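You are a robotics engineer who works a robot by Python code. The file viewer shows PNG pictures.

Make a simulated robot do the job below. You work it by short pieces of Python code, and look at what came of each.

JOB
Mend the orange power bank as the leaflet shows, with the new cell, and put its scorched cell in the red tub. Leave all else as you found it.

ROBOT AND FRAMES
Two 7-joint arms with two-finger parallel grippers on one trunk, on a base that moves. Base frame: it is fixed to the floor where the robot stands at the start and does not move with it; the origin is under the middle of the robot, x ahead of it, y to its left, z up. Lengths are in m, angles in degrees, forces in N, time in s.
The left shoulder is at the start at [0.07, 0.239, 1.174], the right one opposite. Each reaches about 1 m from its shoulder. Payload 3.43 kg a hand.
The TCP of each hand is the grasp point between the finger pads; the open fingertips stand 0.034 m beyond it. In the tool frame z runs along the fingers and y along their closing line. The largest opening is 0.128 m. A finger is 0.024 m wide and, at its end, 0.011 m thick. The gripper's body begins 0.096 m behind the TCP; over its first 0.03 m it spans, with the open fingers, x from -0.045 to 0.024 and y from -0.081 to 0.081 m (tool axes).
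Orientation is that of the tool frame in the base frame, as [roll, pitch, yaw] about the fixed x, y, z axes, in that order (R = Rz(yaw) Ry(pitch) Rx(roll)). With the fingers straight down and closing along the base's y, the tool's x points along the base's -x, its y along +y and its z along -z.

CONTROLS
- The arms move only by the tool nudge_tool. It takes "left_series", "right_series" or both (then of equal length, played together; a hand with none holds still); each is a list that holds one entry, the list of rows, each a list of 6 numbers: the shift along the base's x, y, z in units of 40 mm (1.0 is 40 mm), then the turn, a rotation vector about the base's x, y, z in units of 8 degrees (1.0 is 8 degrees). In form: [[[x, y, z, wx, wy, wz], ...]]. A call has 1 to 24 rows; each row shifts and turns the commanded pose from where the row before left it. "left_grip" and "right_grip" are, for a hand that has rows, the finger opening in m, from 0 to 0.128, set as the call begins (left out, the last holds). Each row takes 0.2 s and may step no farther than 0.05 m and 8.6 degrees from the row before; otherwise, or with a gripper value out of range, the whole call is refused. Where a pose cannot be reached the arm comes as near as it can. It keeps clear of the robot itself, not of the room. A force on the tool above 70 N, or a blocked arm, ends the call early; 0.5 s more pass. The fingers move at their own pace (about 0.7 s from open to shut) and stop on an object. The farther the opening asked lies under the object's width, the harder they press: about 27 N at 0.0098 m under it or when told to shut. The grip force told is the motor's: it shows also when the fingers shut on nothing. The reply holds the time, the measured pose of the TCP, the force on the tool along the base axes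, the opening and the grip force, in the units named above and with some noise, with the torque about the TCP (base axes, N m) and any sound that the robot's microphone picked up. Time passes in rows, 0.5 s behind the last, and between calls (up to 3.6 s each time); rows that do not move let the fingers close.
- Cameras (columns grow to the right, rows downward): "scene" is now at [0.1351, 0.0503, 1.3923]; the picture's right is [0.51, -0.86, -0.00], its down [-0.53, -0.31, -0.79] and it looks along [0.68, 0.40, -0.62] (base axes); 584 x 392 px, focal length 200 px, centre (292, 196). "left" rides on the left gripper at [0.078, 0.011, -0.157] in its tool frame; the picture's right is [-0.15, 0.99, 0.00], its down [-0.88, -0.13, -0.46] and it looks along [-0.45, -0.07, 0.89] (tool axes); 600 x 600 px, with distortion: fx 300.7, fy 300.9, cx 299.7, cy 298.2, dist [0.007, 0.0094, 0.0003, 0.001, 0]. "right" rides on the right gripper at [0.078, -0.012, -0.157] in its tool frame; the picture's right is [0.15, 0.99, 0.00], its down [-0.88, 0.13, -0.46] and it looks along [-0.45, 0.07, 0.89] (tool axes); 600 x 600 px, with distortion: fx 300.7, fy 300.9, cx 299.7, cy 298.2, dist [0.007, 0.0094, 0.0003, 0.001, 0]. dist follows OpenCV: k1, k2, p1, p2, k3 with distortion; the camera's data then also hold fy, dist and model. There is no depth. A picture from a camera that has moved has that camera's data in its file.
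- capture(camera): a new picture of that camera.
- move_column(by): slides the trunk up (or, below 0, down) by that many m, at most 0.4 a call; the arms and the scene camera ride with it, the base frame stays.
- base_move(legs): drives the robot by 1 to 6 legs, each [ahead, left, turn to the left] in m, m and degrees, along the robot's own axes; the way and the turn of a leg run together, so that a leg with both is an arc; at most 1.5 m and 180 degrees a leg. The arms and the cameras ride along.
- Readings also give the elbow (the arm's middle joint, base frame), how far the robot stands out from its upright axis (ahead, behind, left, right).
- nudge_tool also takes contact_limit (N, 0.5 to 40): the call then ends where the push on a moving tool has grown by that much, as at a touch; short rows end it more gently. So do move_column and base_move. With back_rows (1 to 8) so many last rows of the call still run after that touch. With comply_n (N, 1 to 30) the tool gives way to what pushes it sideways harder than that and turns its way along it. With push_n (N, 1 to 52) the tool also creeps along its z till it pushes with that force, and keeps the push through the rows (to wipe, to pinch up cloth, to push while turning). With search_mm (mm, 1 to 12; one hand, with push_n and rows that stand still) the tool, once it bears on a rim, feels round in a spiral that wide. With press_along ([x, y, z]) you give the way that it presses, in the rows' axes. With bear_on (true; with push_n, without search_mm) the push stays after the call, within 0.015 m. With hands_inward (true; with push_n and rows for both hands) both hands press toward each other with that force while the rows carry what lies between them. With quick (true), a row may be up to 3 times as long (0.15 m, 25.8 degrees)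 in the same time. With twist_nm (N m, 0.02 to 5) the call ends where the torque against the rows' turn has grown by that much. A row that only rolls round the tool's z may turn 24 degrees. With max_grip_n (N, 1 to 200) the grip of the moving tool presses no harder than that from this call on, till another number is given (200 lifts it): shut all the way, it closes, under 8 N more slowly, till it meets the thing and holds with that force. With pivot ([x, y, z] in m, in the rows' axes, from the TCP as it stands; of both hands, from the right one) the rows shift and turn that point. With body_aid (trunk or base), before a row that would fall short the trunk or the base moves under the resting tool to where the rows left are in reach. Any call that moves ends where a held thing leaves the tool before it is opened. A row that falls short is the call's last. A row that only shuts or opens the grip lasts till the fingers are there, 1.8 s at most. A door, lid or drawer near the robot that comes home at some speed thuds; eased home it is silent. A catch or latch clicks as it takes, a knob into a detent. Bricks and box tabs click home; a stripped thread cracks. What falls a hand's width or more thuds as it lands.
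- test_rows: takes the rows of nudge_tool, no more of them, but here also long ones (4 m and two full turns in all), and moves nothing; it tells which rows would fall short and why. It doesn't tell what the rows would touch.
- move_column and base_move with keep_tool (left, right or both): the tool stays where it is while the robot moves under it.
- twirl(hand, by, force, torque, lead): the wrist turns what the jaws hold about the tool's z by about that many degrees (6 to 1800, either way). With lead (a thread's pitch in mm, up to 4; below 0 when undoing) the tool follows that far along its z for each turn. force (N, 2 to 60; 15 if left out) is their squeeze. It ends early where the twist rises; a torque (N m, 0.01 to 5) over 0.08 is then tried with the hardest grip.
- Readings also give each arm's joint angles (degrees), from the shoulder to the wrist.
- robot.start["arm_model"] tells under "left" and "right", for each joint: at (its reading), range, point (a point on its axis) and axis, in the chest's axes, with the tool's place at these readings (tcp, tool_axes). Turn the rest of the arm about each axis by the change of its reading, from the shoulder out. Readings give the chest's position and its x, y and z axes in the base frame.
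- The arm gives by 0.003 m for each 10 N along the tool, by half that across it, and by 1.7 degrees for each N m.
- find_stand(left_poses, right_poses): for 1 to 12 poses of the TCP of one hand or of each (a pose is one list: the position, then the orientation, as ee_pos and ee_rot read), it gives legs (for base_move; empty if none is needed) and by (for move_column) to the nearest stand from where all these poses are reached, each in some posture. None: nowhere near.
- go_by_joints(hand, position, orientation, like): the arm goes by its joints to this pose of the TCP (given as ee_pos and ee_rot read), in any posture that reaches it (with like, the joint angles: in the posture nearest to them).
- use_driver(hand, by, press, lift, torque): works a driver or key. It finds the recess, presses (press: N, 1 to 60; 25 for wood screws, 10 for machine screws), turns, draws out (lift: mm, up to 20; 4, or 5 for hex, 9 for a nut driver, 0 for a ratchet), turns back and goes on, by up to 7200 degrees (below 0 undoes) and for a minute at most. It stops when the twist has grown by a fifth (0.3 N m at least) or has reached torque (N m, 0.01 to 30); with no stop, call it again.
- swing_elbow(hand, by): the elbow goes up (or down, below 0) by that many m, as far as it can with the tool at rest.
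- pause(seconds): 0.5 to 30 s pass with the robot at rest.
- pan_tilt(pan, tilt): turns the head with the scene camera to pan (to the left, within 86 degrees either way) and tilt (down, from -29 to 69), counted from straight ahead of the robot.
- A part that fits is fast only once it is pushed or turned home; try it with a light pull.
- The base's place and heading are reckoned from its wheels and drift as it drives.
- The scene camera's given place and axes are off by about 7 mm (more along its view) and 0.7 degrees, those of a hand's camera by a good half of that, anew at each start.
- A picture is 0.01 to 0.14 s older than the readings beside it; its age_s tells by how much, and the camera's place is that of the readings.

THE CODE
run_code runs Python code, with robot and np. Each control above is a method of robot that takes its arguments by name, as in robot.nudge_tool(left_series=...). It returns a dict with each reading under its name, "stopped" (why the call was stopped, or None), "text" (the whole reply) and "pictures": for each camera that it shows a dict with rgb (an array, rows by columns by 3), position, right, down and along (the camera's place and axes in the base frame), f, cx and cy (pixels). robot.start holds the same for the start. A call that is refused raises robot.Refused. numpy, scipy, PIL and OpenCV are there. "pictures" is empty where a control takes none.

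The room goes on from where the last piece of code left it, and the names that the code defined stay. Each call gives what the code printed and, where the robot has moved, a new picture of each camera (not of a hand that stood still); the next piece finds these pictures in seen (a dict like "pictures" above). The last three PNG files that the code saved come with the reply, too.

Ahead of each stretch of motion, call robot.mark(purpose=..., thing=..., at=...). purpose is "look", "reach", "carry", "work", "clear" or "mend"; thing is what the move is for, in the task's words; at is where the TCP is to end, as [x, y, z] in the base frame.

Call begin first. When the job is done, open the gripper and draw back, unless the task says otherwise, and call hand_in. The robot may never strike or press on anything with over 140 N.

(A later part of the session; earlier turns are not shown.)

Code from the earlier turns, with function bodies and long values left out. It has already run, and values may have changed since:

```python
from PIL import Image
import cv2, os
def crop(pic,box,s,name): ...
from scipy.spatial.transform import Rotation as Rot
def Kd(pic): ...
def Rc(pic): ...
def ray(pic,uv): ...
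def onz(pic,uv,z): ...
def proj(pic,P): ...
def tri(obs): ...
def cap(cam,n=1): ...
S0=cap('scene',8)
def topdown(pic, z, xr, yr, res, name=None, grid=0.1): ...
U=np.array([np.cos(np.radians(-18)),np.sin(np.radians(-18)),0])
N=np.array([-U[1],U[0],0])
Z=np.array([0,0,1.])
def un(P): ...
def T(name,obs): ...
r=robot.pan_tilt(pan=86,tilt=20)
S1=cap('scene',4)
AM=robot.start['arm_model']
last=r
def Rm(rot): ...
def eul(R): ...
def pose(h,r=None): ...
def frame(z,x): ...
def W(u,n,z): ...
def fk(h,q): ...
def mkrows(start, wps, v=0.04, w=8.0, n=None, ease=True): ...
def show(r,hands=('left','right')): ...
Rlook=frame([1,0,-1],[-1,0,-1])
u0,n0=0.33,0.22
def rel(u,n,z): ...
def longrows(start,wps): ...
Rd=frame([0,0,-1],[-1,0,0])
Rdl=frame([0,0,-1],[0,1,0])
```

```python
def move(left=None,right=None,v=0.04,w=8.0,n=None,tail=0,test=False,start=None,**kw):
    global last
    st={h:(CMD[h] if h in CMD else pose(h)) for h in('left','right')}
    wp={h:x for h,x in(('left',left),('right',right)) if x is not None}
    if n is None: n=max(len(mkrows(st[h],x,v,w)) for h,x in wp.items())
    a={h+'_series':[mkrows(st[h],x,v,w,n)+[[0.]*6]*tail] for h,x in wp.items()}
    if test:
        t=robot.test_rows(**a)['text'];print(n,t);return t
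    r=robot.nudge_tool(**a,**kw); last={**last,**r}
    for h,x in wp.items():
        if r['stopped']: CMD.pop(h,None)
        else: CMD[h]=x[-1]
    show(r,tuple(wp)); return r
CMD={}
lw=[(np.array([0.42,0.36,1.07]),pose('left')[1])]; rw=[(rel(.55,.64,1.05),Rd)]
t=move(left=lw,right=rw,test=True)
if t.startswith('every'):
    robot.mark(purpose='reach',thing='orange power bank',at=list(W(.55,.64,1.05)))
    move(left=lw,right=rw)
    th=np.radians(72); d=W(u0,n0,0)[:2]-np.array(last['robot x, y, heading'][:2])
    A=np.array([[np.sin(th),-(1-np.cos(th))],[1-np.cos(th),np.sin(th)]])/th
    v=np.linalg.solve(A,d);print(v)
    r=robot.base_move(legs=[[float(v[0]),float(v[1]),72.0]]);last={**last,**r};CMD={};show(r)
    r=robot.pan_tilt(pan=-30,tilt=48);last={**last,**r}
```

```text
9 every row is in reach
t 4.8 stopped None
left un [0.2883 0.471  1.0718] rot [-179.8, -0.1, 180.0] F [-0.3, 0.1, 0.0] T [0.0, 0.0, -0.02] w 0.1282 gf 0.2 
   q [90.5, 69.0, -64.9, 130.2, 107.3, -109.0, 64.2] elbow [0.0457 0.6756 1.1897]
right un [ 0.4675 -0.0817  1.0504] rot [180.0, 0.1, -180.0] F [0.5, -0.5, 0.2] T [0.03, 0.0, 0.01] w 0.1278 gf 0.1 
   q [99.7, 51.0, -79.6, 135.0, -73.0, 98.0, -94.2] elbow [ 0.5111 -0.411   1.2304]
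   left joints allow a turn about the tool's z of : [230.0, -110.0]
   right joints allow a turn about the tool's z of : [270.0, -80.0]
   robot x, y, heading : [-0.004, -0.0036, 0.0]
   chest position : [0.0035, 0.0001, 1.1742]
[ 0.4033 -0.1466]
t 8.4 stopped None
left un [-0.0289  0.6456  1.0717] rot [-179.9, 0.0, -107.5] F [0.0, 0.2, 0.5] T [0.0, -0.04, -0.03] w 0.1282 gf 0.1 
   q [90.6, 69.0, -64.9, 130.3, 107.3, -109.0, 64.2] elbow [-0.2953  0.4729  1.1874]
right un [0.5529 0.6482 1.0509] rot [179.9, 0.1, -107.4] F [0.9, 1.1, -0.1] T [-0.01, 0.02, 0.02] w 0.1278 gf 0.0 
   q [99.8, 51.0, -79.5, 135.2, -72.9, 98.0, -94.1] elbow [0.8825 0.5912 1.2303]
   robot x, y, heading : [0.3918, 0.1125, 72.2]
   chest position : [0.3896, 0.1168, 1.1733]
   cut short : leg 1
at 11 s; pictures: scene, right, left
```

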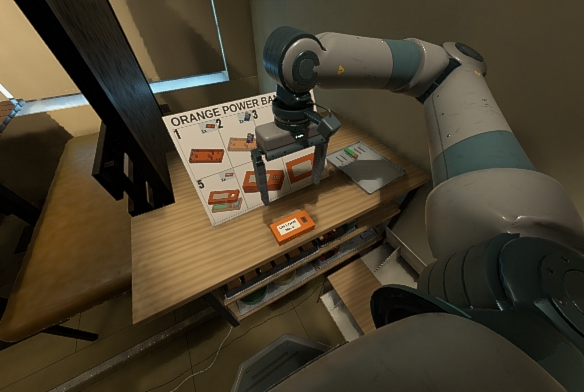

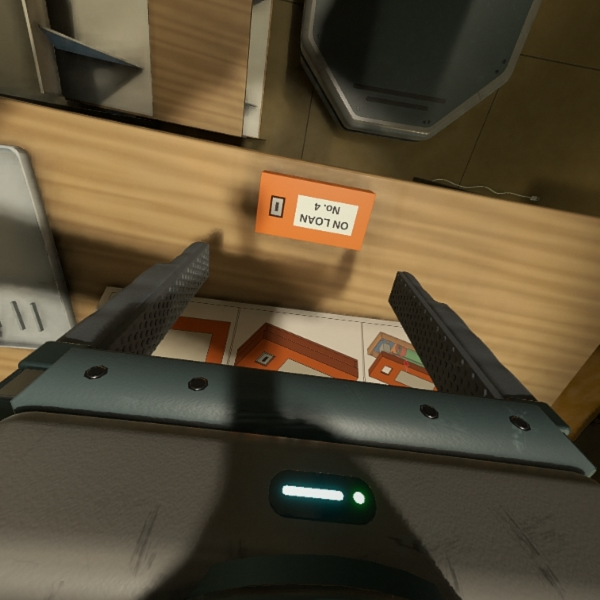

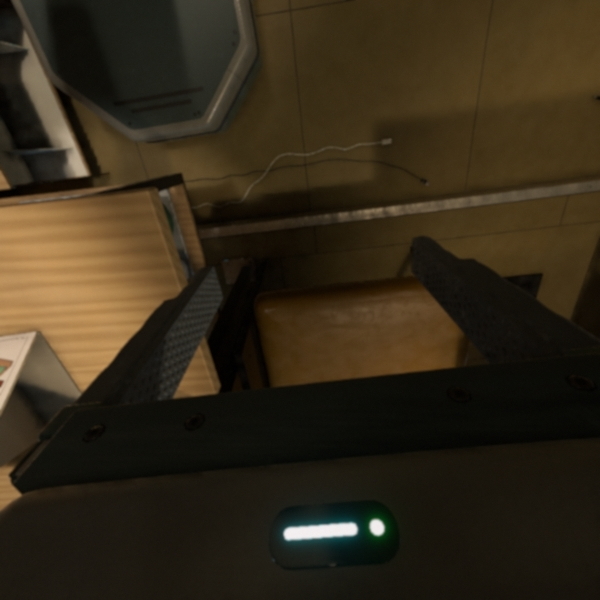

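```python
print(last['text'])
S2=cap('scene',8);R2=cap('right',6);L2=cap('left',3)
crop(R2,(235,150,395,270),7,'a.png')
crop(S2,(150,80,420,260),4.5,'b.png')
crop(R2,(150,220,450,400),4,'c.png')
```

```text
clock: 10.8
left_ee_pos: [0.1747, 0.623, 1.0722]
left_ee_rot: [-179.9, -0.1, -107.5]
left_ft_force: [-0.6, -0.4, 0.1]
left_torque: [0.01, 0.02, -0.01]
left_gripper_width: 0.1282
left_gripper_force: 0.0
left_joint angles: [90.5, 69.0, -64.9, 130.2, 107.3, -109.1, 64.2]
left_elbow: [-0.1338, 0.5433, 1.1895]
right_ee_pos: [0.7276, 0.4469, 1.051]
right_ee_rot: [179.9, 0.1, -107.4]
right_ft_force: [0.2, -0.2, -0.5]
right_torque: [-0.01, -0.02, 0.0]
right_gripper_width: 0.1278
right_gripper_force: 0.0
right_joint angles: [99.7, 51.0, -79.6, 135.1, -73.0, 98.0, -94.1]
right_elbow: [1.0247, 0.2892, 1.2299]
trunk travel left (down, up): [-0.655, 0.285]
robot x, y, heading: [0.3918, 0.1124, 72.2]
stands out: [0.473, 0.299, 0.707, 0.626]
chest position: [0.3905, 0.1183, 1.1751]
chest axes: [[0.3011, 0.9536, -0.0032], [-0.9536, 0.3011, -0.0005], [0.0005, 0.0032, 1.0]]
head pan, tilt: [-30.1, 47.9]
at 11 s; pictures: a.png, b.png, c.png
```

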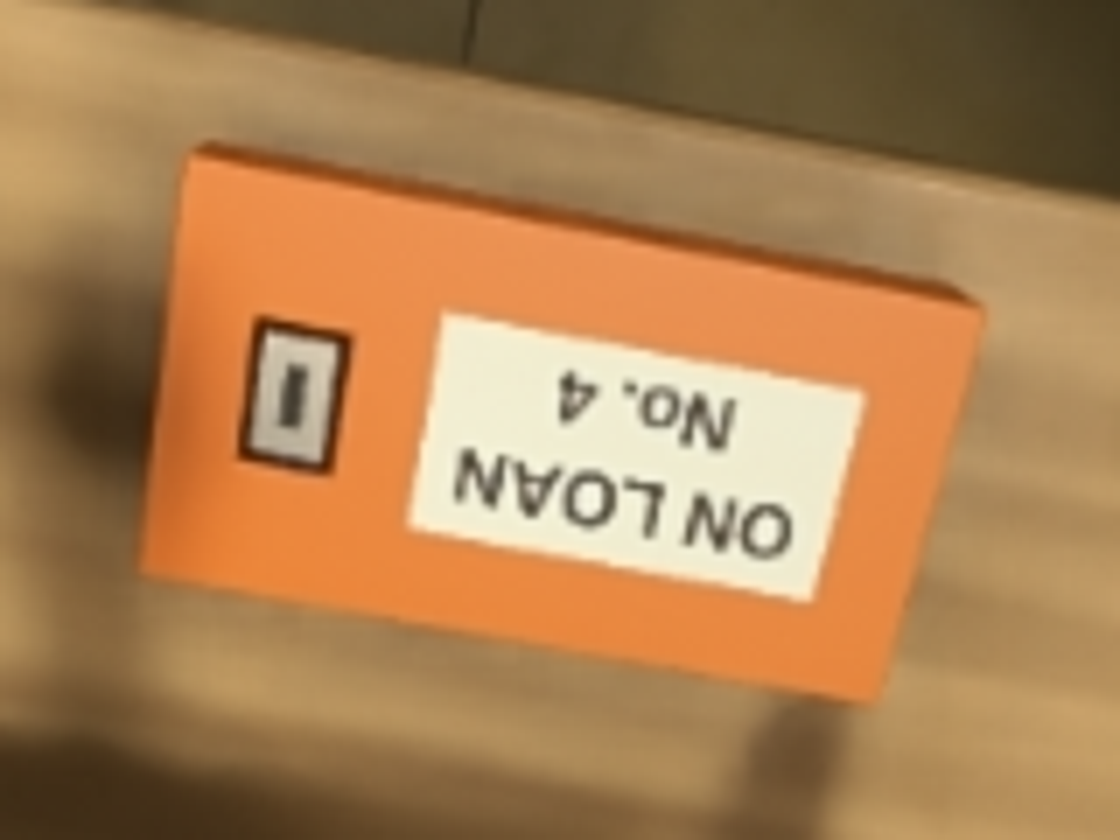

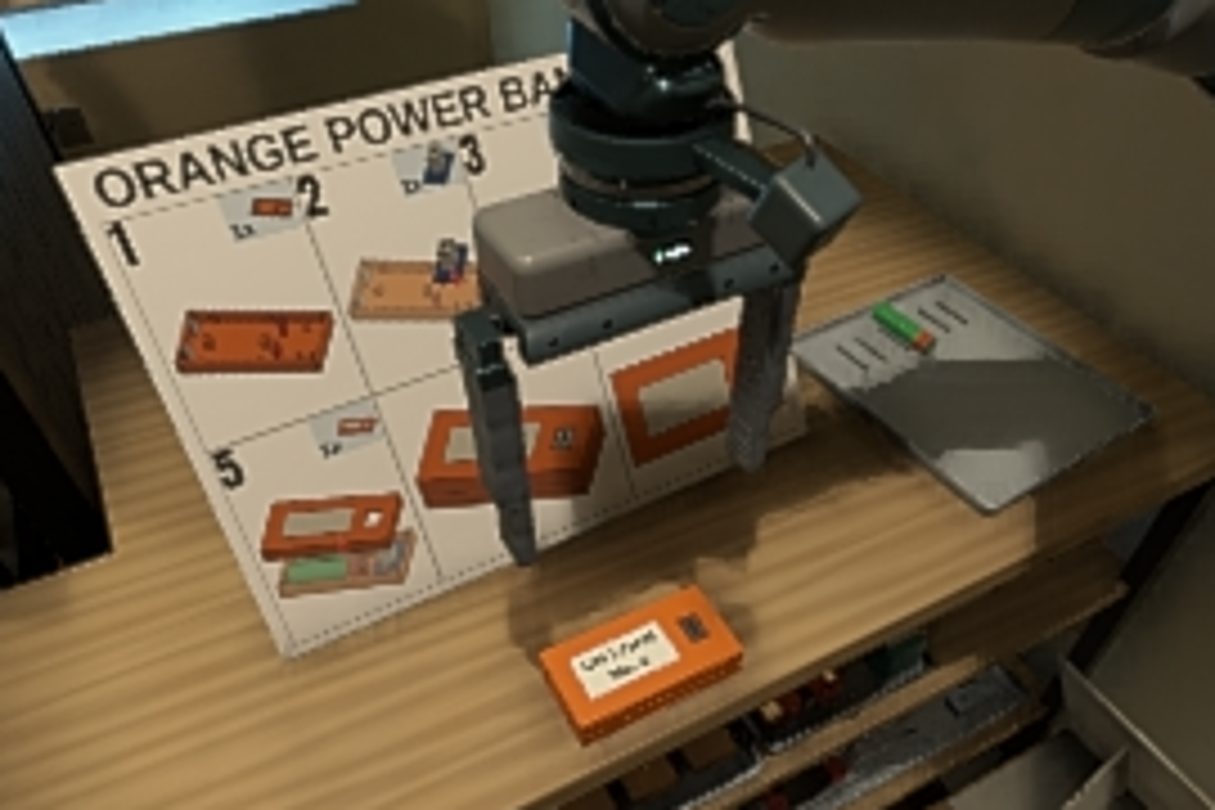

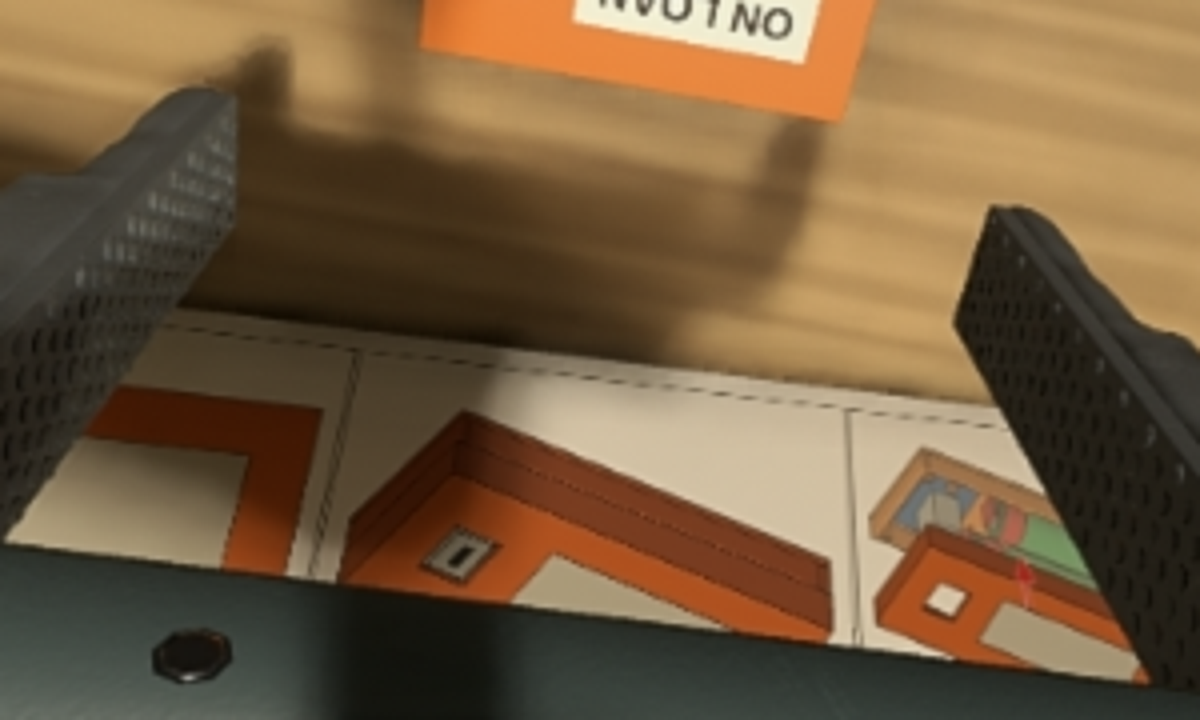

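```python
def c2(box,s): return lambda X,Y:(box[0]+X/s-0.5,box[1]+Y/s-0.5)
a=c2((235,150),7);b=c2((150,80),4.5);c=c2((150,220),4)
cr=dict(nr=a(187,154),nl=a(987,306),fl=a(878,704),fr=a(139,573))
cs=dict(nr=b(743,648),nl=b(581,721),fl=b(541,654),fr=b(694,585))
for k in cr: T(k,[(R2,cr[k]),(S2,cs[k])])
T('leaf',[(R2,(106,286)),(S2,b(806,432))])
T('tabcorner',[(L2,(156,187)),(S2,(133,323))])
for z in(0.885,0.89,0.895):
    P={k:un(onz(R2,v,z)) for k,v in cr.items()};print(z,P)
# finger tips in the camera
p_,R_=pose('right')
for y in(-0.064,0.064):
    for x in(-0.012,0.012): print(x,y,proj(R2,p_+R_@np.array([x,y,0.034])))
print(c(238,222),c(236,97),c(953,324),c(992,207))
print(R_.T@(R2['position']-p_),R_.T@Rc(R2))
```

```text
nr [0.7527 0.3904 0.8996] un [0.5953 0.6039 0.8996] [array([2.5, 2.9]), array([1.2, 0.2])]
nl [0.6468 0.4287 0.8976] un [0.4827 0.6076 0.8976] [array([2.2, 3.9]), array([1.5, 0.6])]
fl [0.6654 0.4857 0.8907] un [0.4827 0.6675 0.8907] [array([1.2, 2.6]), array([0.9, 0.6])]
fr [0.7726 0.4467 0.8958] un [0.5968 0.6636 0.8958] [array([2.6, 3.2]), array([1.3, 0.4])]
leaf [0.9475 0.479  0.9004] un [0.7531 0.7484 0.9004] [array([4.4, 1.9]), array([ 1.3, -0.2])]
tabcorner [0.3013 0.5237 0.8819] un [0.1247 0.5912 0.8819] [array([-0.5,  3.3]), array([-0.5,  2. ])]
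0.885 {'nr': array([0.5994, 0.6032, 0.885 ]), 'nl': array([0.4825, 0.6056, 0.885 ]), 'fl': array([0.4834, 0.6665, 0.885 ]), 'fr': array([0.6009, 0.6637, 0.885 ])}
0.89 {'nr': array([0.5989, 0.6027, 0.89  ]), 'nl': array([0.4838, 0.6051, 0.89  ]), 'fl': array([0.4846, 0.665 , 0.89  ]), 'fr': array([0.6004, 0.6623, 0.89  ])}
0.895 {'nr': array([0.5983, 0.6022, 0.895 ]), 'nl': array([0.4851, 0.6046, 0.895 ]), 'fl': array([0.4859, 0.6636, 0.895 ]), 'fr': array([0.5998, 0.6608, 0.895 ])}
-0.012 -0.064 [[204.0206 276.3472]]
0.012 -0.064 [[204.0452 242.4245]]
-0.012 0.064 [[386.1331 300.5385]]
0.012 0.064 [[395.9356 269.2588]]
(209.0, 275.0) (208.5, 243.75) (387.75, 300.5) (397.5, 271.25)
[ 0.077  -0.0106 -0.1555] [[ 0.1446 -0.8805 -0.4514]
 [ 0.9895  0.1295  0.0644]
 [ 0.0017 -0.4559  0.89  ]]
at 11 s; pictures: none, as the robot has not moved
```

```python
def Rz(d): return Rot.from_euler('z',d,degrees=True).as_matrix()
def Rdown(yaw): return Rz(yaw)@frame(-Z,-N)   # yaw 0: closing along u, camera toward the robot
robot.mark(purpose='reach',thing='lid of the orange power bank',at=list(W(.544,.634,.914)))
r=move(right=[(W(.544,.634,.947),Rdown(-1.25))],v=0.03)
R3=cap('right',6);S3=cap('scene',6)
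crop(R3,(190,180,430,340),5,'a.png');crop(S3,(240,180,340,260),10,'b.png')
P3=pose('right')
```

```text
t 12.7 stopped None
right un [0.5447 0.6326 0.9473] rot [-179.9, 0.0, -109.1] F [0.1, 0.3, 0.0] T [0.04, 0.0, -0.05] w 0.1278 gf 0.1 
   q [88.1, 50.4, -86.3, 140.7, -89.1, 92.4, -88.2] elbow [0.8804 0.6017 1.1685]
   right joints allow a turn about the tool's z of : [260.0, -80.0]
   robot x, y, heading : [0.3918, 0.1124, 72.2]
   chest position : [0.3905, 0.1185, 1.1778]
at 13 s; pictures: scene, right, a.png, b.png
```

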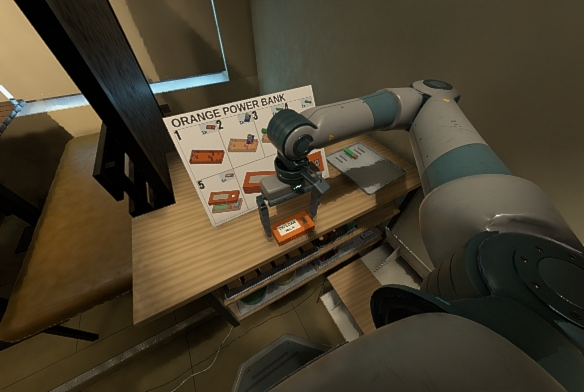

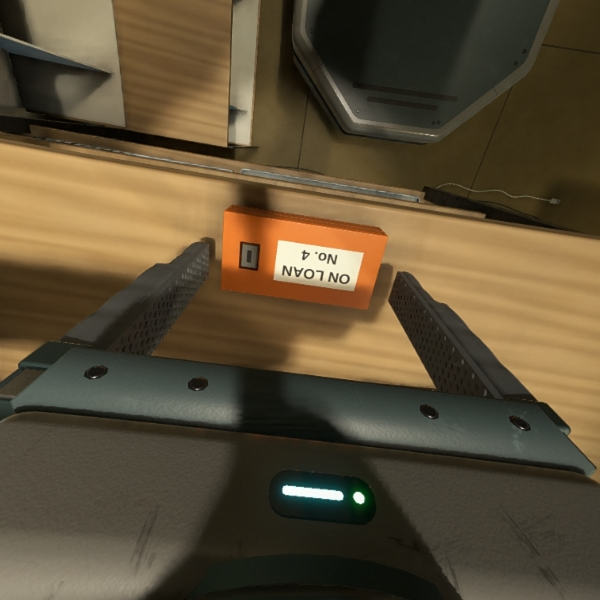

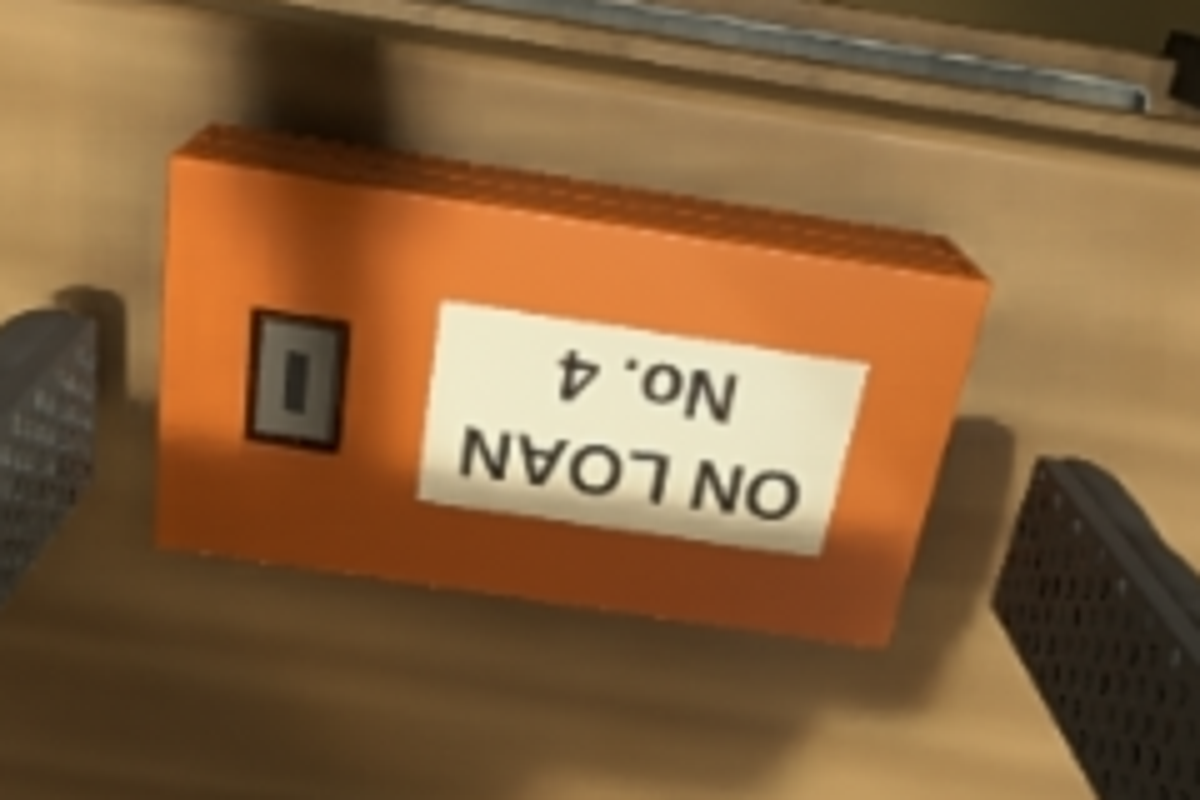

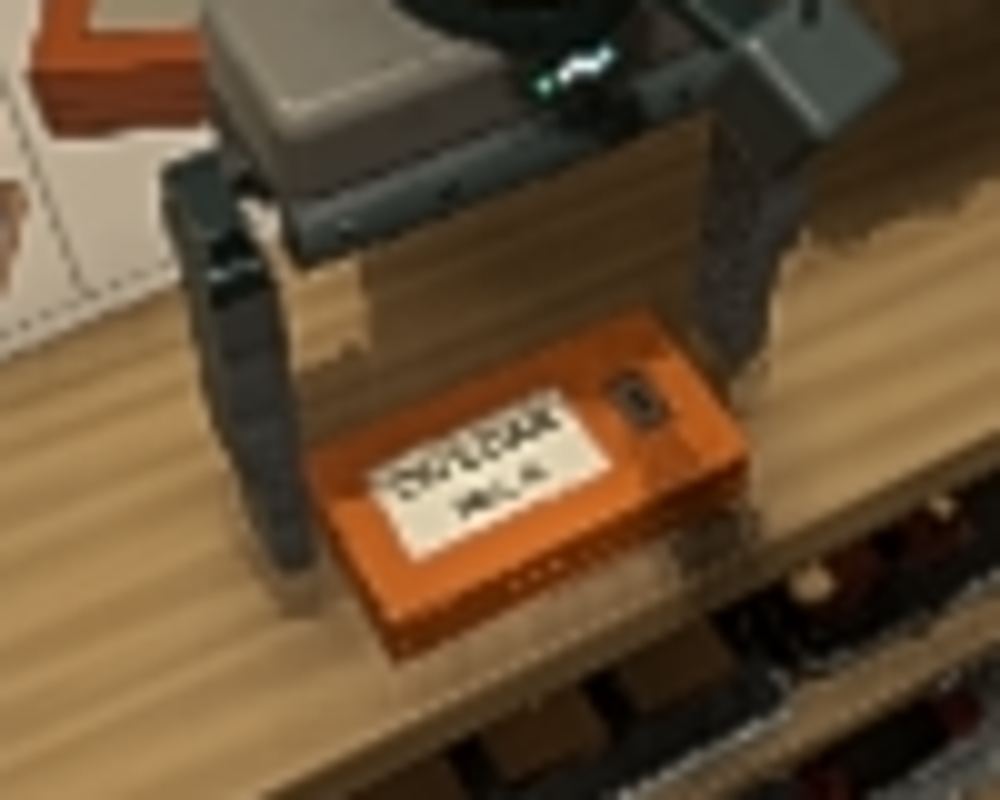

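```python
from scipy.optimize import least_squares
p_,R_=P3
print(R_.T@(R3['position']-p_),R_.T@Rc(R3))
print([cap('right')['position'] for i in range(4)], seen['right']['position'], r['pictures']['right']['position'])
ps,Rs=pose('right',robot.start);print(Rs.T@(robot.start['pictures']['right']['position']-ps),Rs.T@Rc(robot.start['pictures']['right']))
im=R3['rgb'].astype(float)/255
g=dict(R3);g['rgb']=(im**0.55*255).astype(np.uint8)
crop(g,(160,225,240,305),12,'a.png');crop(g,(370,255,450,335),12,'b.png')
```

```text
[ 0.0764 -0.011  -0.1563] [[ 0.1449 -0.8819 -0.4487]
 [ 0.9894  0.129   0.0661]
 [-0.0004 -0.4535  0.8912]]
Traceback (most recent call last):
  File "code13", line 5, in <module>
    print([cap('right')['position'] for i in range(4)], seen['right']['position'], r['pictures']['right']['position'])
                                                                                   ~~~~~~~~~~~~~^^^^^^^^^
KeyError: 'right'
at 13 s; pictures: none, as the robot has not moved
```

```python
print([cap('right')['position'] for i in range(3)], seen['right']['position'])
ps,Rs=pose('right',robot.start);print(Rs.T@(robot.start['pictures']['right']['position']-ps),Rs.T@Rc(robot.start['pictures']['right']))
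def gam(pic,g=0.55):
    q=dict(pic);q['rgb']=((pic['rgb'].astype(float)/255)**g*255).astype(np.uint8);return q
crop(gam(R3),(160,225,240,305),12,'a.png');crop(gam(R3),(370,255,450,335),12,'b.png')
```

```text
[array([0.6986, 0.3576, 1.1036]), array([0.6986, 0.3576, 1.1036]), array([0.6986, 0.3576, 1.1036])] [0.6986 0.3576 1.1036]
[ 0.0786 -0.01   -0.1574] [[ 0.1472 -0.8798 -0.4519]
 [ 0.9891  0.13    0.0691]
 [-0.002  -0.4571  0.8894]]
at 13 s; pictures: a.png, b.png
```

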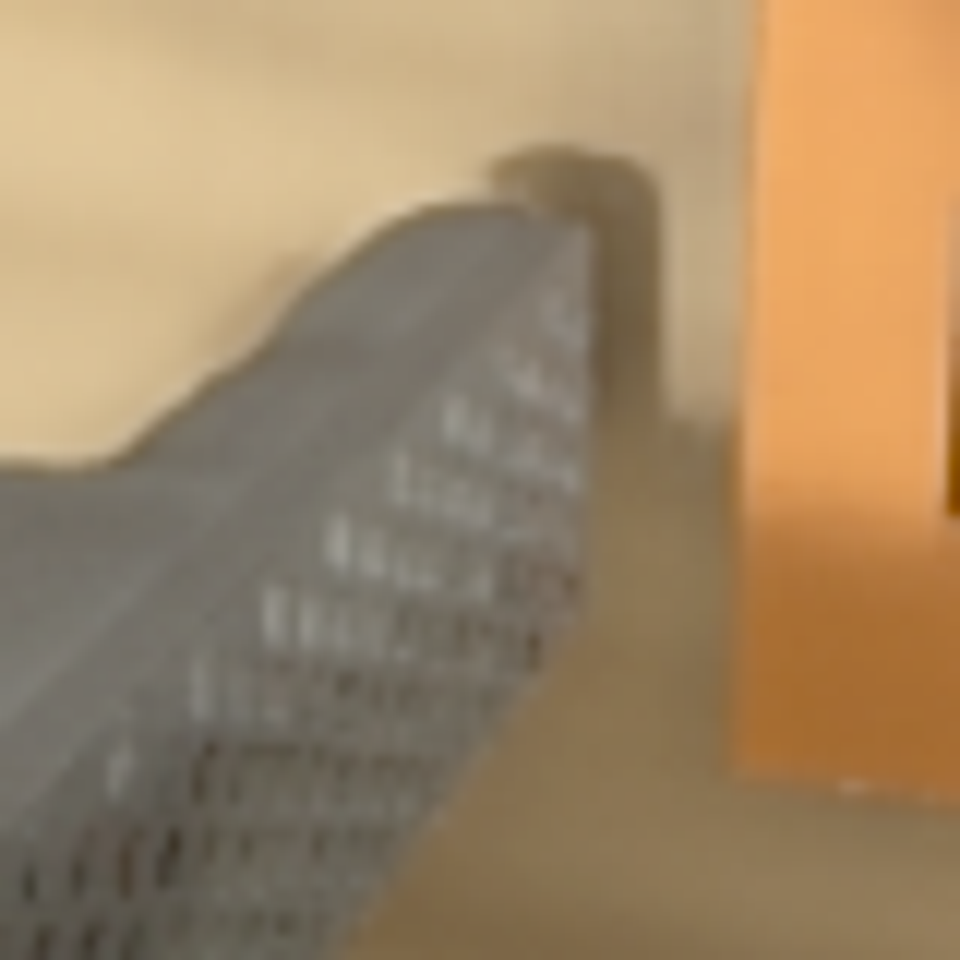

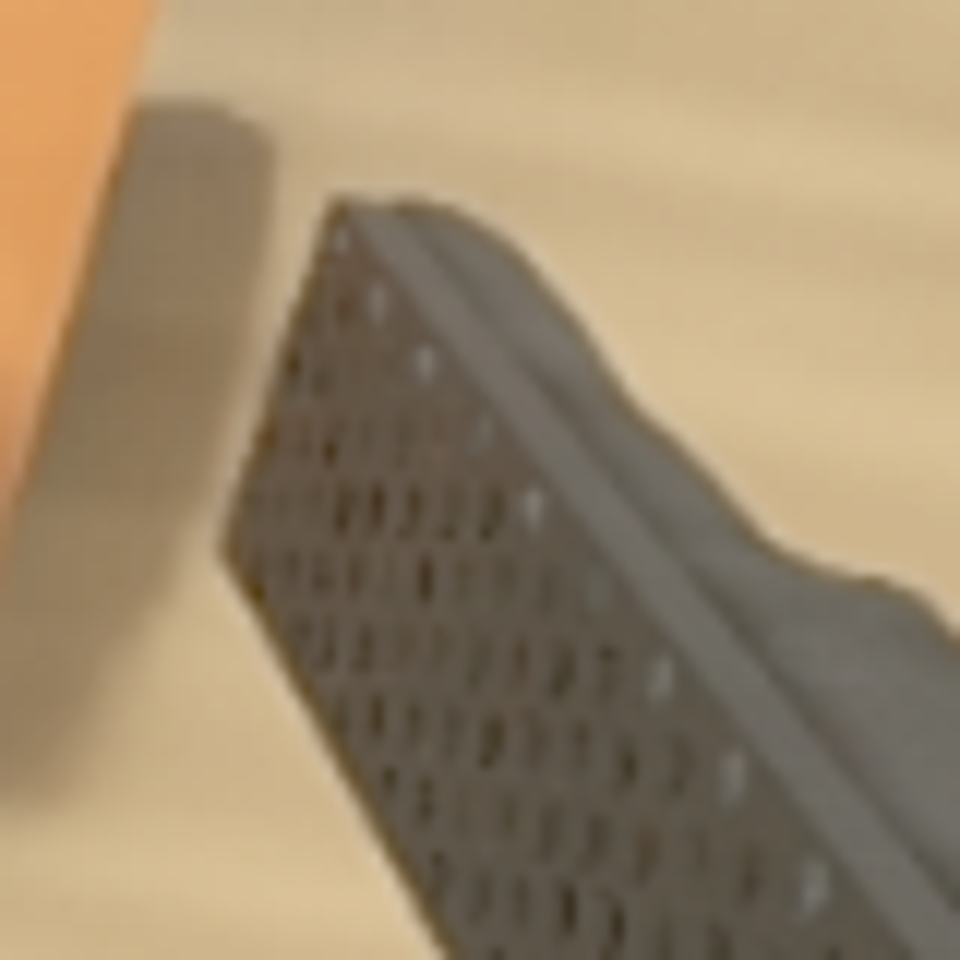

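```python
def ortho(M): u,s,vt=np.linalg.svd(M);return u@vt
MNT={'right':(np.array([0.078,-0.0115,-0.157]),ortho(np.array([[0.146,-0.8807,-0.4507],[0.9893,0.130,0.0665],[0,-0.4555,0.8902]]))),
     'left':(np.array([0.078,0.0115,-0.157]),ortho(np.array([[-0.146,-0.8807,-0.4507],[0.9893,-0.130,-0.0665],[0,-0.4555,0.8902]])))}
def tcp_of(pic,h):
    t,M=MNT[h];R=Rc(pic)@M.T;return np.array(pic['position'])-R@t,R
def fix(pic,e):
    q=dict(pic);R=Rc(pic);q['position']=np.array(pic['position'])+R@e[:3]
    R2_=R@Rot.from_rotvec(e[3:6]).as_matrix();q['right'],q['down'],q['along']=R2_.T;return q
a3=c2((190,180),5);fa=c2((160,225),12);fb=c2((370,255),12)
tips=[((0.012,-0.064,0.034),fa(592,224)),((-0.012,-0.064,0.034),fa(588,620)),((0.012,0.064,0.034),fb(331,196)),((-0.012,0.064,0.034),fb(218,548))]
o2={(1,-1,0):a(187,154),(-1,-1,0):a(987,306),(-1,1,0):a(878,704),(1,1,0):a(139,573),(1,-1,1):a(210,140),(-1,-1,1):a(953,283)}
o3={(1,-1,0):a3(171,154),(-1,-1,0):a3(991,282),(-1,1,0):a3(888,647),(1,1,0):a3(157,548),(1,-1,1):a3(212,122),(-1,-1,1):a3(946,235)}
l2=[a(442,311),a(865,392),a(811,604),a(407,528)];l3=[a3(441,300),a3(869,366),a3(821,556),a3(417,498)]
def resid(x):
    e=x[:6];cu,cn,zt,yaw,L,Wd,H=x[6:13];lab=x[13:21].reshape(4,2)
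    out=[e[:3]/0.0025,e[3:]/np.radians(0.25)]
    for pic,o,l in((R2,o2,l2),(R3,o3,l3)):
        q=fix(pic,e)
        for (i,j,k),uv in o.items():
            P=W(cu,cn,zt-k*H)+Rz(yaw)@(U*i*L/2+N*j*Wd/2);out.append((proj(q,P)[0]-uv)/0.3)
        for pp,uv in zip(lab,l): out.append((proj(q,W(*pp,zt))[0]-uv)/0.3)
    p,R=tcp_of(R3,'right');q=fix(R3,e)
    for t,uv in tips: out.append((proj(q,p+R@np.array(t))[0]-uv)/0.5)
    return np.concatenate(out)
x0=np.r_[np.zeros(6),.543,.634,.89,-1.2,.116,.06,.028,np.array([un(onz(R3,uv,.89))[:2] for uv in l3]).ravel()]
s=least_squares(resid,x0,x_scale=np.r_[[.001]*3,[.005]*3,[.001]*3,.3,[.001]*11]);print(s.x,s.cost);print(s.fun.round(1))
print(np.sqrt(np.diag(np.linalg.inv(s.jac.T@s.jac))))
ER=s.x[:6]
for pic in(R2,R3): p,R=tcp_of(pic,'right');print(un(p),eul(R))
```

```text
[ 0.0003  0.0025 -0.0016  0.01   -0.0085 -0.0051  0.5458  0.6307  0.9015 -1.1893  0.1121  0.0579  0.0266  0.5637  0.6153  0.5031  0.6169  0.5036  0.647
  0.5644  0.6455] 16.959096824257553
[ 0.1  1.  -0.6  2.3 -1.9 -1.2 -1.  -0.7  0.8  0.4 -0.3  0.1 -0.4 -0.2 -1.  -0.4 -1.2 -0.3  0.2  0.3  0.3  0.8  0.6 -1.1 -0.3 -0.7  0.2  1.1  0.1 -1.1 -0.6
  0.5  0.4 -0.7  1.1  0.5  1.   0.3 -0.2 -0.2 -0.3 -0.6 -0.4  0.9  0.2  0.6  0.2 -0.5  0.   0.2  0.1 -1.3 -0.5  1.9]
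[0.0004 0.0004 0.0005 0.0018 0.0019 0.002  0.0002 0.0005 0.0012 0.1502 0.0006 0.0003 0.0006 0.0003 0.0004 0.0004 0.0005 0.0004 0.0006 0.0003 0.0006]
[0.5534 0.651  1.0495] [ 179.9916    0.14   -107.4819]
[0.5442 0.6338 0.9464] [-179.9072   -0.1317 -109.1634]
at 13 s; pictures: none, as the robot has not moved
```

```python
G=W(.5456,.631,.9265)
robot.mark(purpose='reach',thing='lid of the orange power bank',at=list(G))
r=move(right=[(G,Rdown(-1.2))],v=0.01,contact_limit=8)
if not r['stopped']:
    R4=cap('right',4)
    r=move(right=[CMD['right']],n=1,tail=2,right_grip=0.095,max_grip_n=22)
    R5=cap('right',4);S5=cap('scene',4)
    crop(gam(R4,.7),(180,200,420,340),5,'a.png');crop(gam(R5,.7),(180,200,420,340),5,'b.png');crop(S5,(240,180,340,260),10,'c.png')
```

```text
t 14.1 stopped None
right un [0.5455 0.6294 0.9258] rot [-179.9, 0.0, -109.1] F [-0.3, 0.0, -0.8] T [0.01, 0.0, 0.02] w 0.1278 gf 0.0 
   q [85.5, 50.6, -87.5, 141.2, -92.6, 91.6, -88.1] elbow [0.88   0.5996 1.1536]
   right joints allow a turn about the tool's z of : [260.0, -80.0]
   robot x, y, heading : [0.3918, 0.1124, 72.2]
   chest position : [0.3906, 0.1185, 1.1778]
t 15.7 stopped None
right un [0.5453 0.6295 0.9256] rot [-179.9, -0.1, -109.1] F [0.4, -0.4, 0.8] T [0.0, 0.0, -0.02] w 0.1114 gf 20.9 
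   q [85.5, 50.6, -87.5, 141.1, -92.5, 91.7, -88.1] elbow [0.88   0.5996 1.1536]
   left_mean force : [-0.02, -0.07, -0.06]
   right_mean force : [0.03, -0.04, 0.2]
   right joints allow a turn about the tool's z of : [260.0, -80.0]
   robot x, y, heading : [0.3918, 0.1124, 72.2]
   chest position : [0.3906, 0.1185, 1.1778]
at 16 s; pictures: scene, right, a.png, b.png, c.png
```

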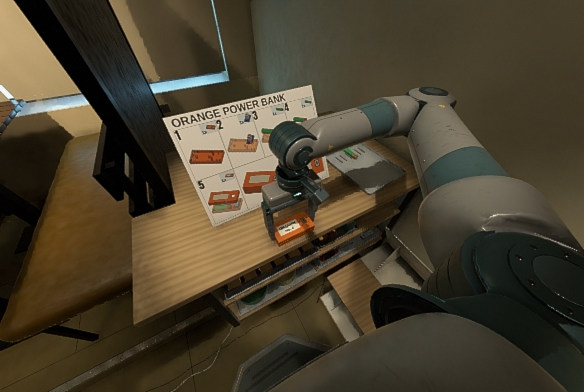

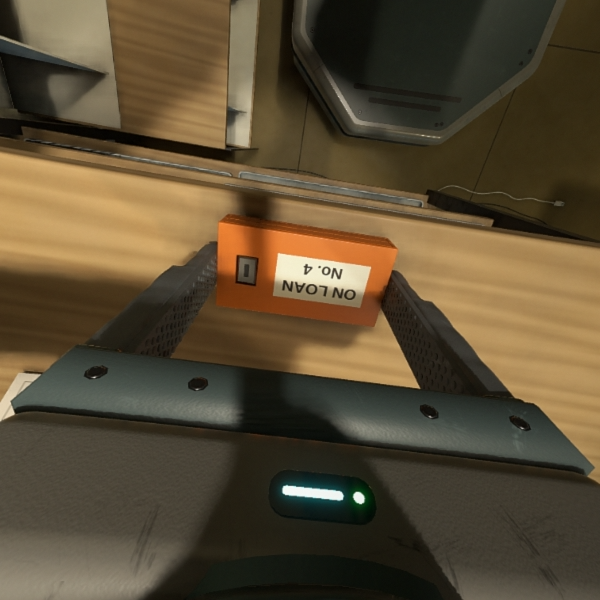

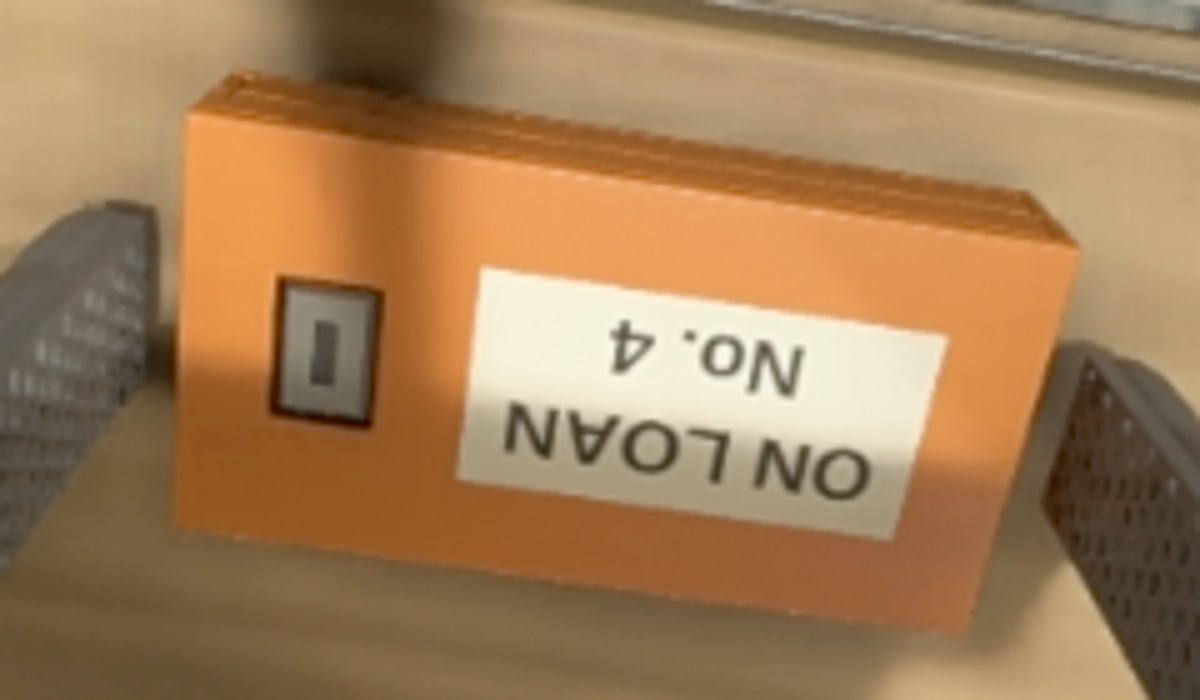

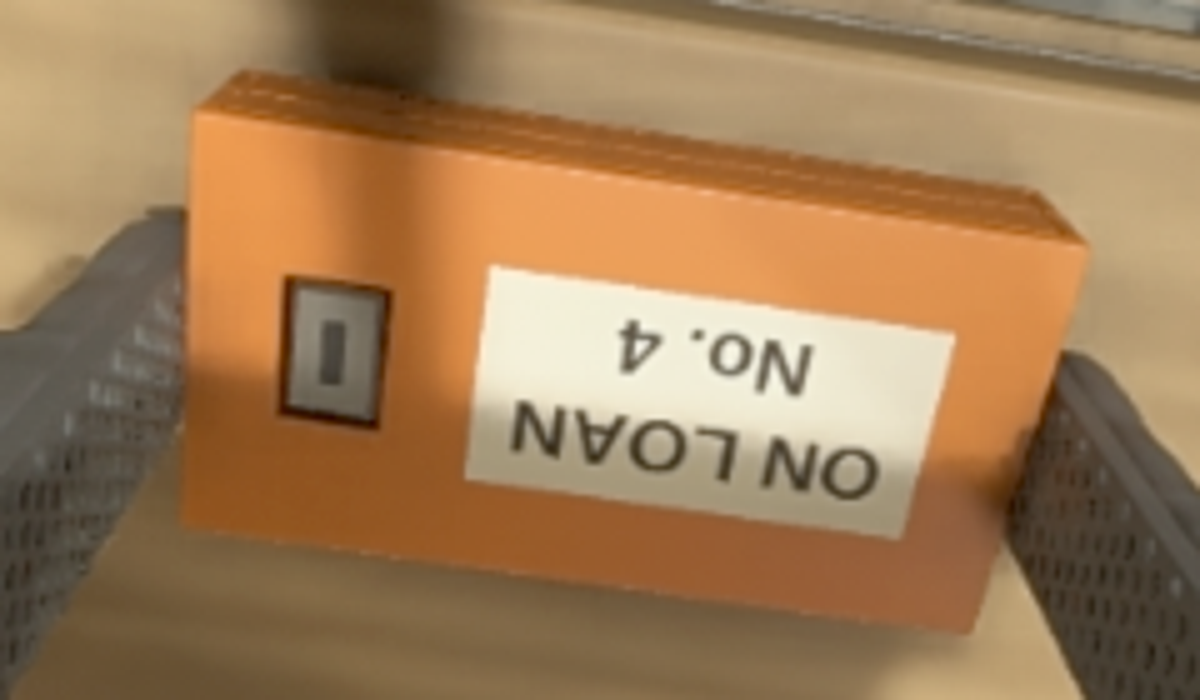

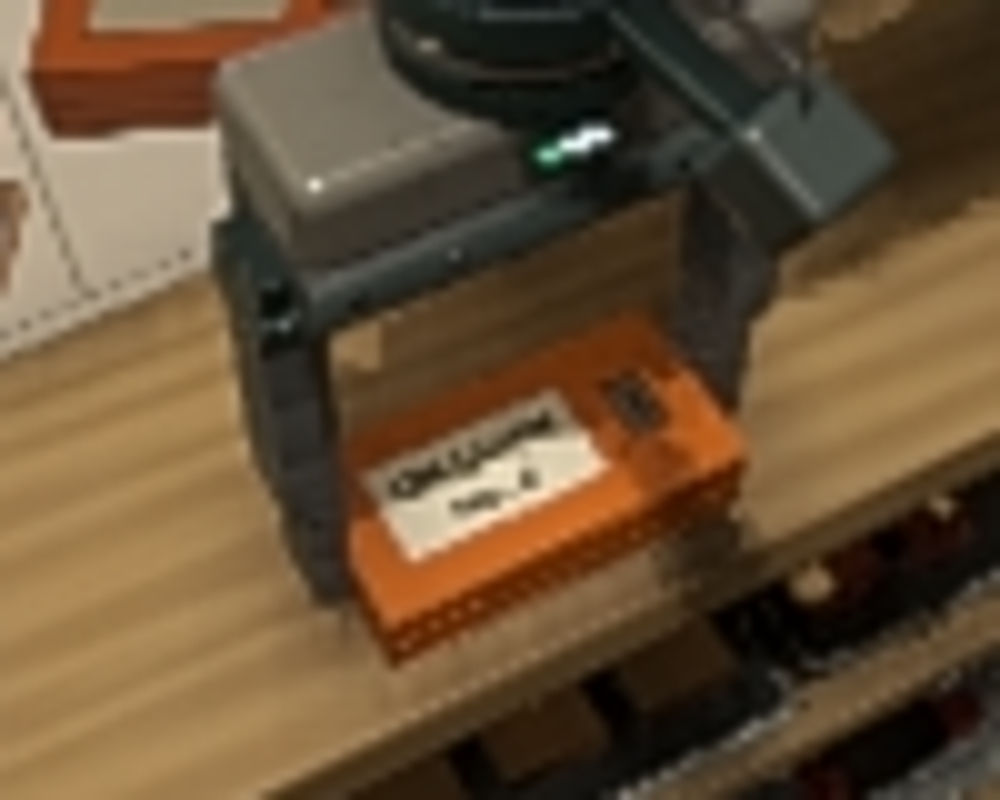

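```python
robot.mark(purpose='work',thing='lid of the orange power bank',at=list(G+Z*0.026))
r=move(right=[(G+Z*0.026,Rdown(-1.2))],v=0.006,tail=3,contact_limit=25)
R6=cap('right',4);S6=cap('scene',4)
crop(gam(R6,.7),(180,180,420,340),5,'a.png');crop(S6,(240,180,340,260),10,'c.png')
```

```text
t 17.4 stopped stopped in row 7 (right hand): the held thing left the tool; the commanded pose is now the measured one
right un [0.5454 0.6303 0.9507] rot [-179.9, -0.1, -109.1] F [0.1, 0.0, 0.3] T [0.0, 0.0, 0.0] w 0.0972 gf 0.1 
   q [88.1, 50.5, -85.4, 141.1, -88.2, 93.0, -87.8] elbow [0.8815 0.6015 1.1685]
   right joints allow a turn about the tool's z of : [260.0, -80.0]
   robot x, y, heading : [0.3918, 0.1124, 72.2]
   chest position : [0.3905, 0.1185, 1.1778]
   stopped in row 7 (right hand) : the held thing left the tool; the commanded pose is now the measured one
at 17 s; pictures: scene, right, a.png, c.png
```

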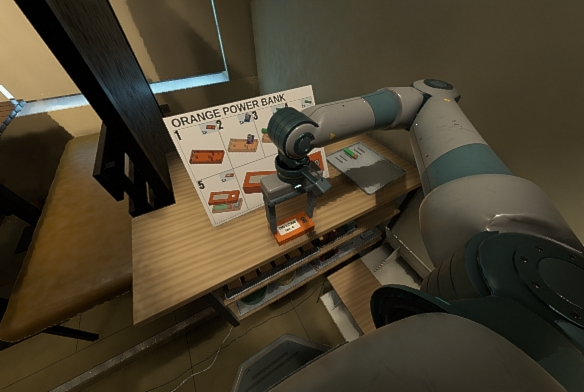

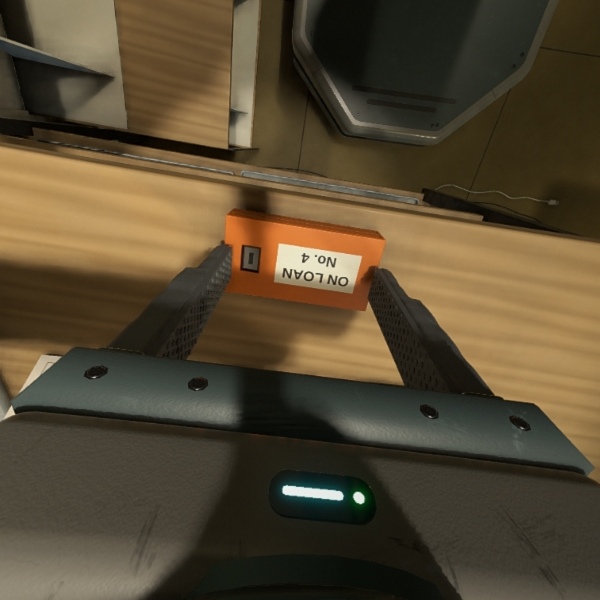

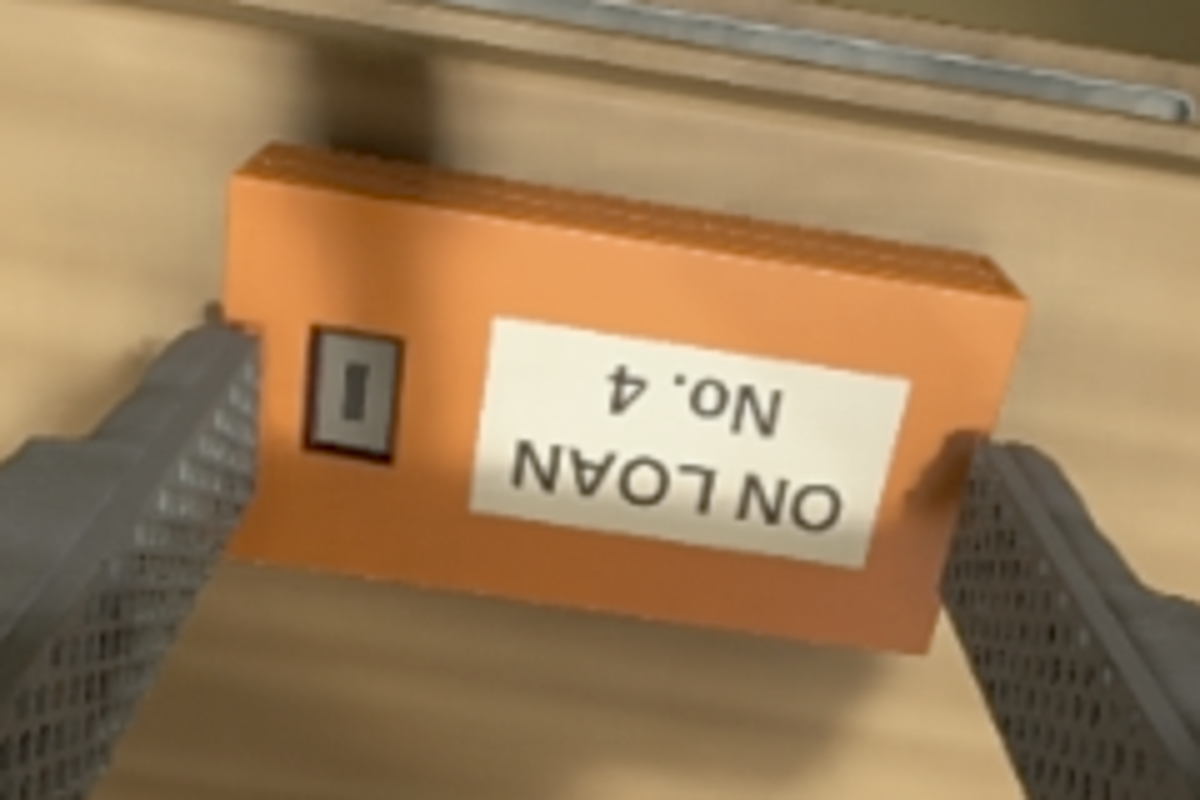

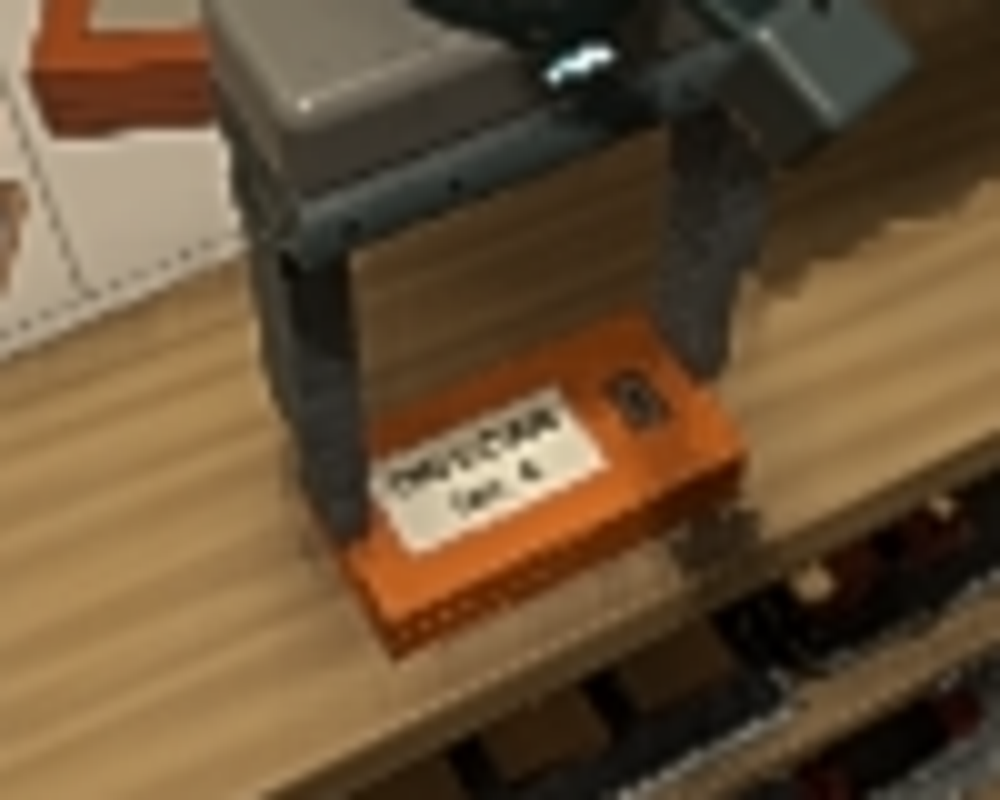

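```python
print(r['text'])
for nm,pic in dict(R3=R3,R4=R4,R5=R5,R6=R6).items():
    p,R=tcp_of(pic,'right');print(nm,un(p),eul(R))
def shift(A,B,box):
    x0,y0,x1,y1=box
    g=lambda p:cv2.cvtColor(p['rgb'],cv2.COLOR_RGB2GRAY).astype(np.float32)
    M=np.array([[1,0,x0],[0,1,y0]],np.float32)
    cc,M=cv2.findTransformECC(g(A)[y0:y1,x0:x1],g(B),M,cv2.MOTION_TRANSLATION,(3,100,1e-6),None,1)
    return (M[:,2]-[x0,y0]).round(2),round(cc,3)
print('R4->R5 label',shift(R4,R5,(270,250,375,312)),'base',shift(R4,R5,(290,60,460,150)),'shelf',shift(R4,R5,(20,120,240,180)),'grain',shift(R4,R5,(450,260,590,360)))
for nm,B in dict(S5=S5,S6=S6).items():
    print(nm,'bank',shift(S3,B,(279,222,303,238)),'leaflet',shift(S3,B,(185,140,240,215)))
ims=[topdown(fix(p,ER),0.875,(0.60,0.83),(0.35,0.50),0.0003,grid=0) for p in (R3,R6)]
Image.fromarray(np.vstack(ims)).save('a.png')
crop(gam(R6),(180,225,260,305),12,'b.png');crop(gam(R6),(350,250,430,330),12,'c.png')
```

```text
clock: 17.4
left_ee_pos: [0.1746, 0.6231, 1.0721]
left_ee_rot: [-179.9, -0.1, -107.5]
left_ft_force: [0.0, 0.6, 0.0]
left_torque: [0.0, 0.02, -0.01]
left_gripper_width: 0.1282
left_gripper_force: 0.0
left_joint angles: [90.2, 69.1, -65.1, 130.3, 106.9, -108.8, 64.1]
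left_elbow: [-0.1363, 0.5421, 1.1928]
right_ee_pos: [0.7135, 0.4309, 0.9507]
right_ee_rot: [-179.9, -0.1, -109.1]
right_ft_force: [0.1, 0.0, 0.3]
right_torque: [0.0, 0.0, 0.0]
right_gripper_width: 0.0972
right_gripper_force: 0.1
right_joint angles: [88.1, 50.5, -85.4, 141.1, -88.2, 93.0, -87.8]
right_elbow: [1.0242, 0.2997, 1.1685]
right joints allow a turn about the tool's z of: [260.0, -80.0]
trunk travel left (down, up): [-0.658, 0.282]
robot x, y, heading: [0.3918, 0.1124, 72.2]
stands out: [0.473, 0.299, 0.708, 0.62]
chest position: [0.3905, 0.1185, 1.1778]
chest axes: [[0.3011, 0.9536, -0.0032], [-0.9536, 0.3011, -0.0005], [0.0004, 0.0032, 1.0]]
head pan, tilt: [-30.1, 47.9]
stopped in row 7 (right hand): the held thing left the tool; the commanded pose is now the measured one
R3 [0.5442 0.6338 0.9464] [-179.9072   -0.1317 -109.1634]
R4 [0.545  0.6319 0.9258] [-179.9319   -0.1314 -109.0585]
R5 [0.5435 0.6306 0.9257] [-179.9968   -0.188  -109.0827]
R6 [0.544  0.6313 0.9526] [-179.9111   -0.1776 -109.1254]
R4->R5 label (array([ 1.57, -0.2 ]), 0.993) base (array([-0.01,  0.47]), 0.994) shelf (array([-0.12,  0.29]), 0.995) grain (array([-18.25,  -3.9 ]), 0.984)
S5 bank (array([-0.24,  0.51]), 0.888) leaflet (array([-0.01,  0.01]), 1.0)
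S6 bank (array([-0.18, -0.15]), 0.953) leaflet (array([ 0.02, -0.02]), 1.0)
at 17 s; pictures: a.png, b.png, c.png
```

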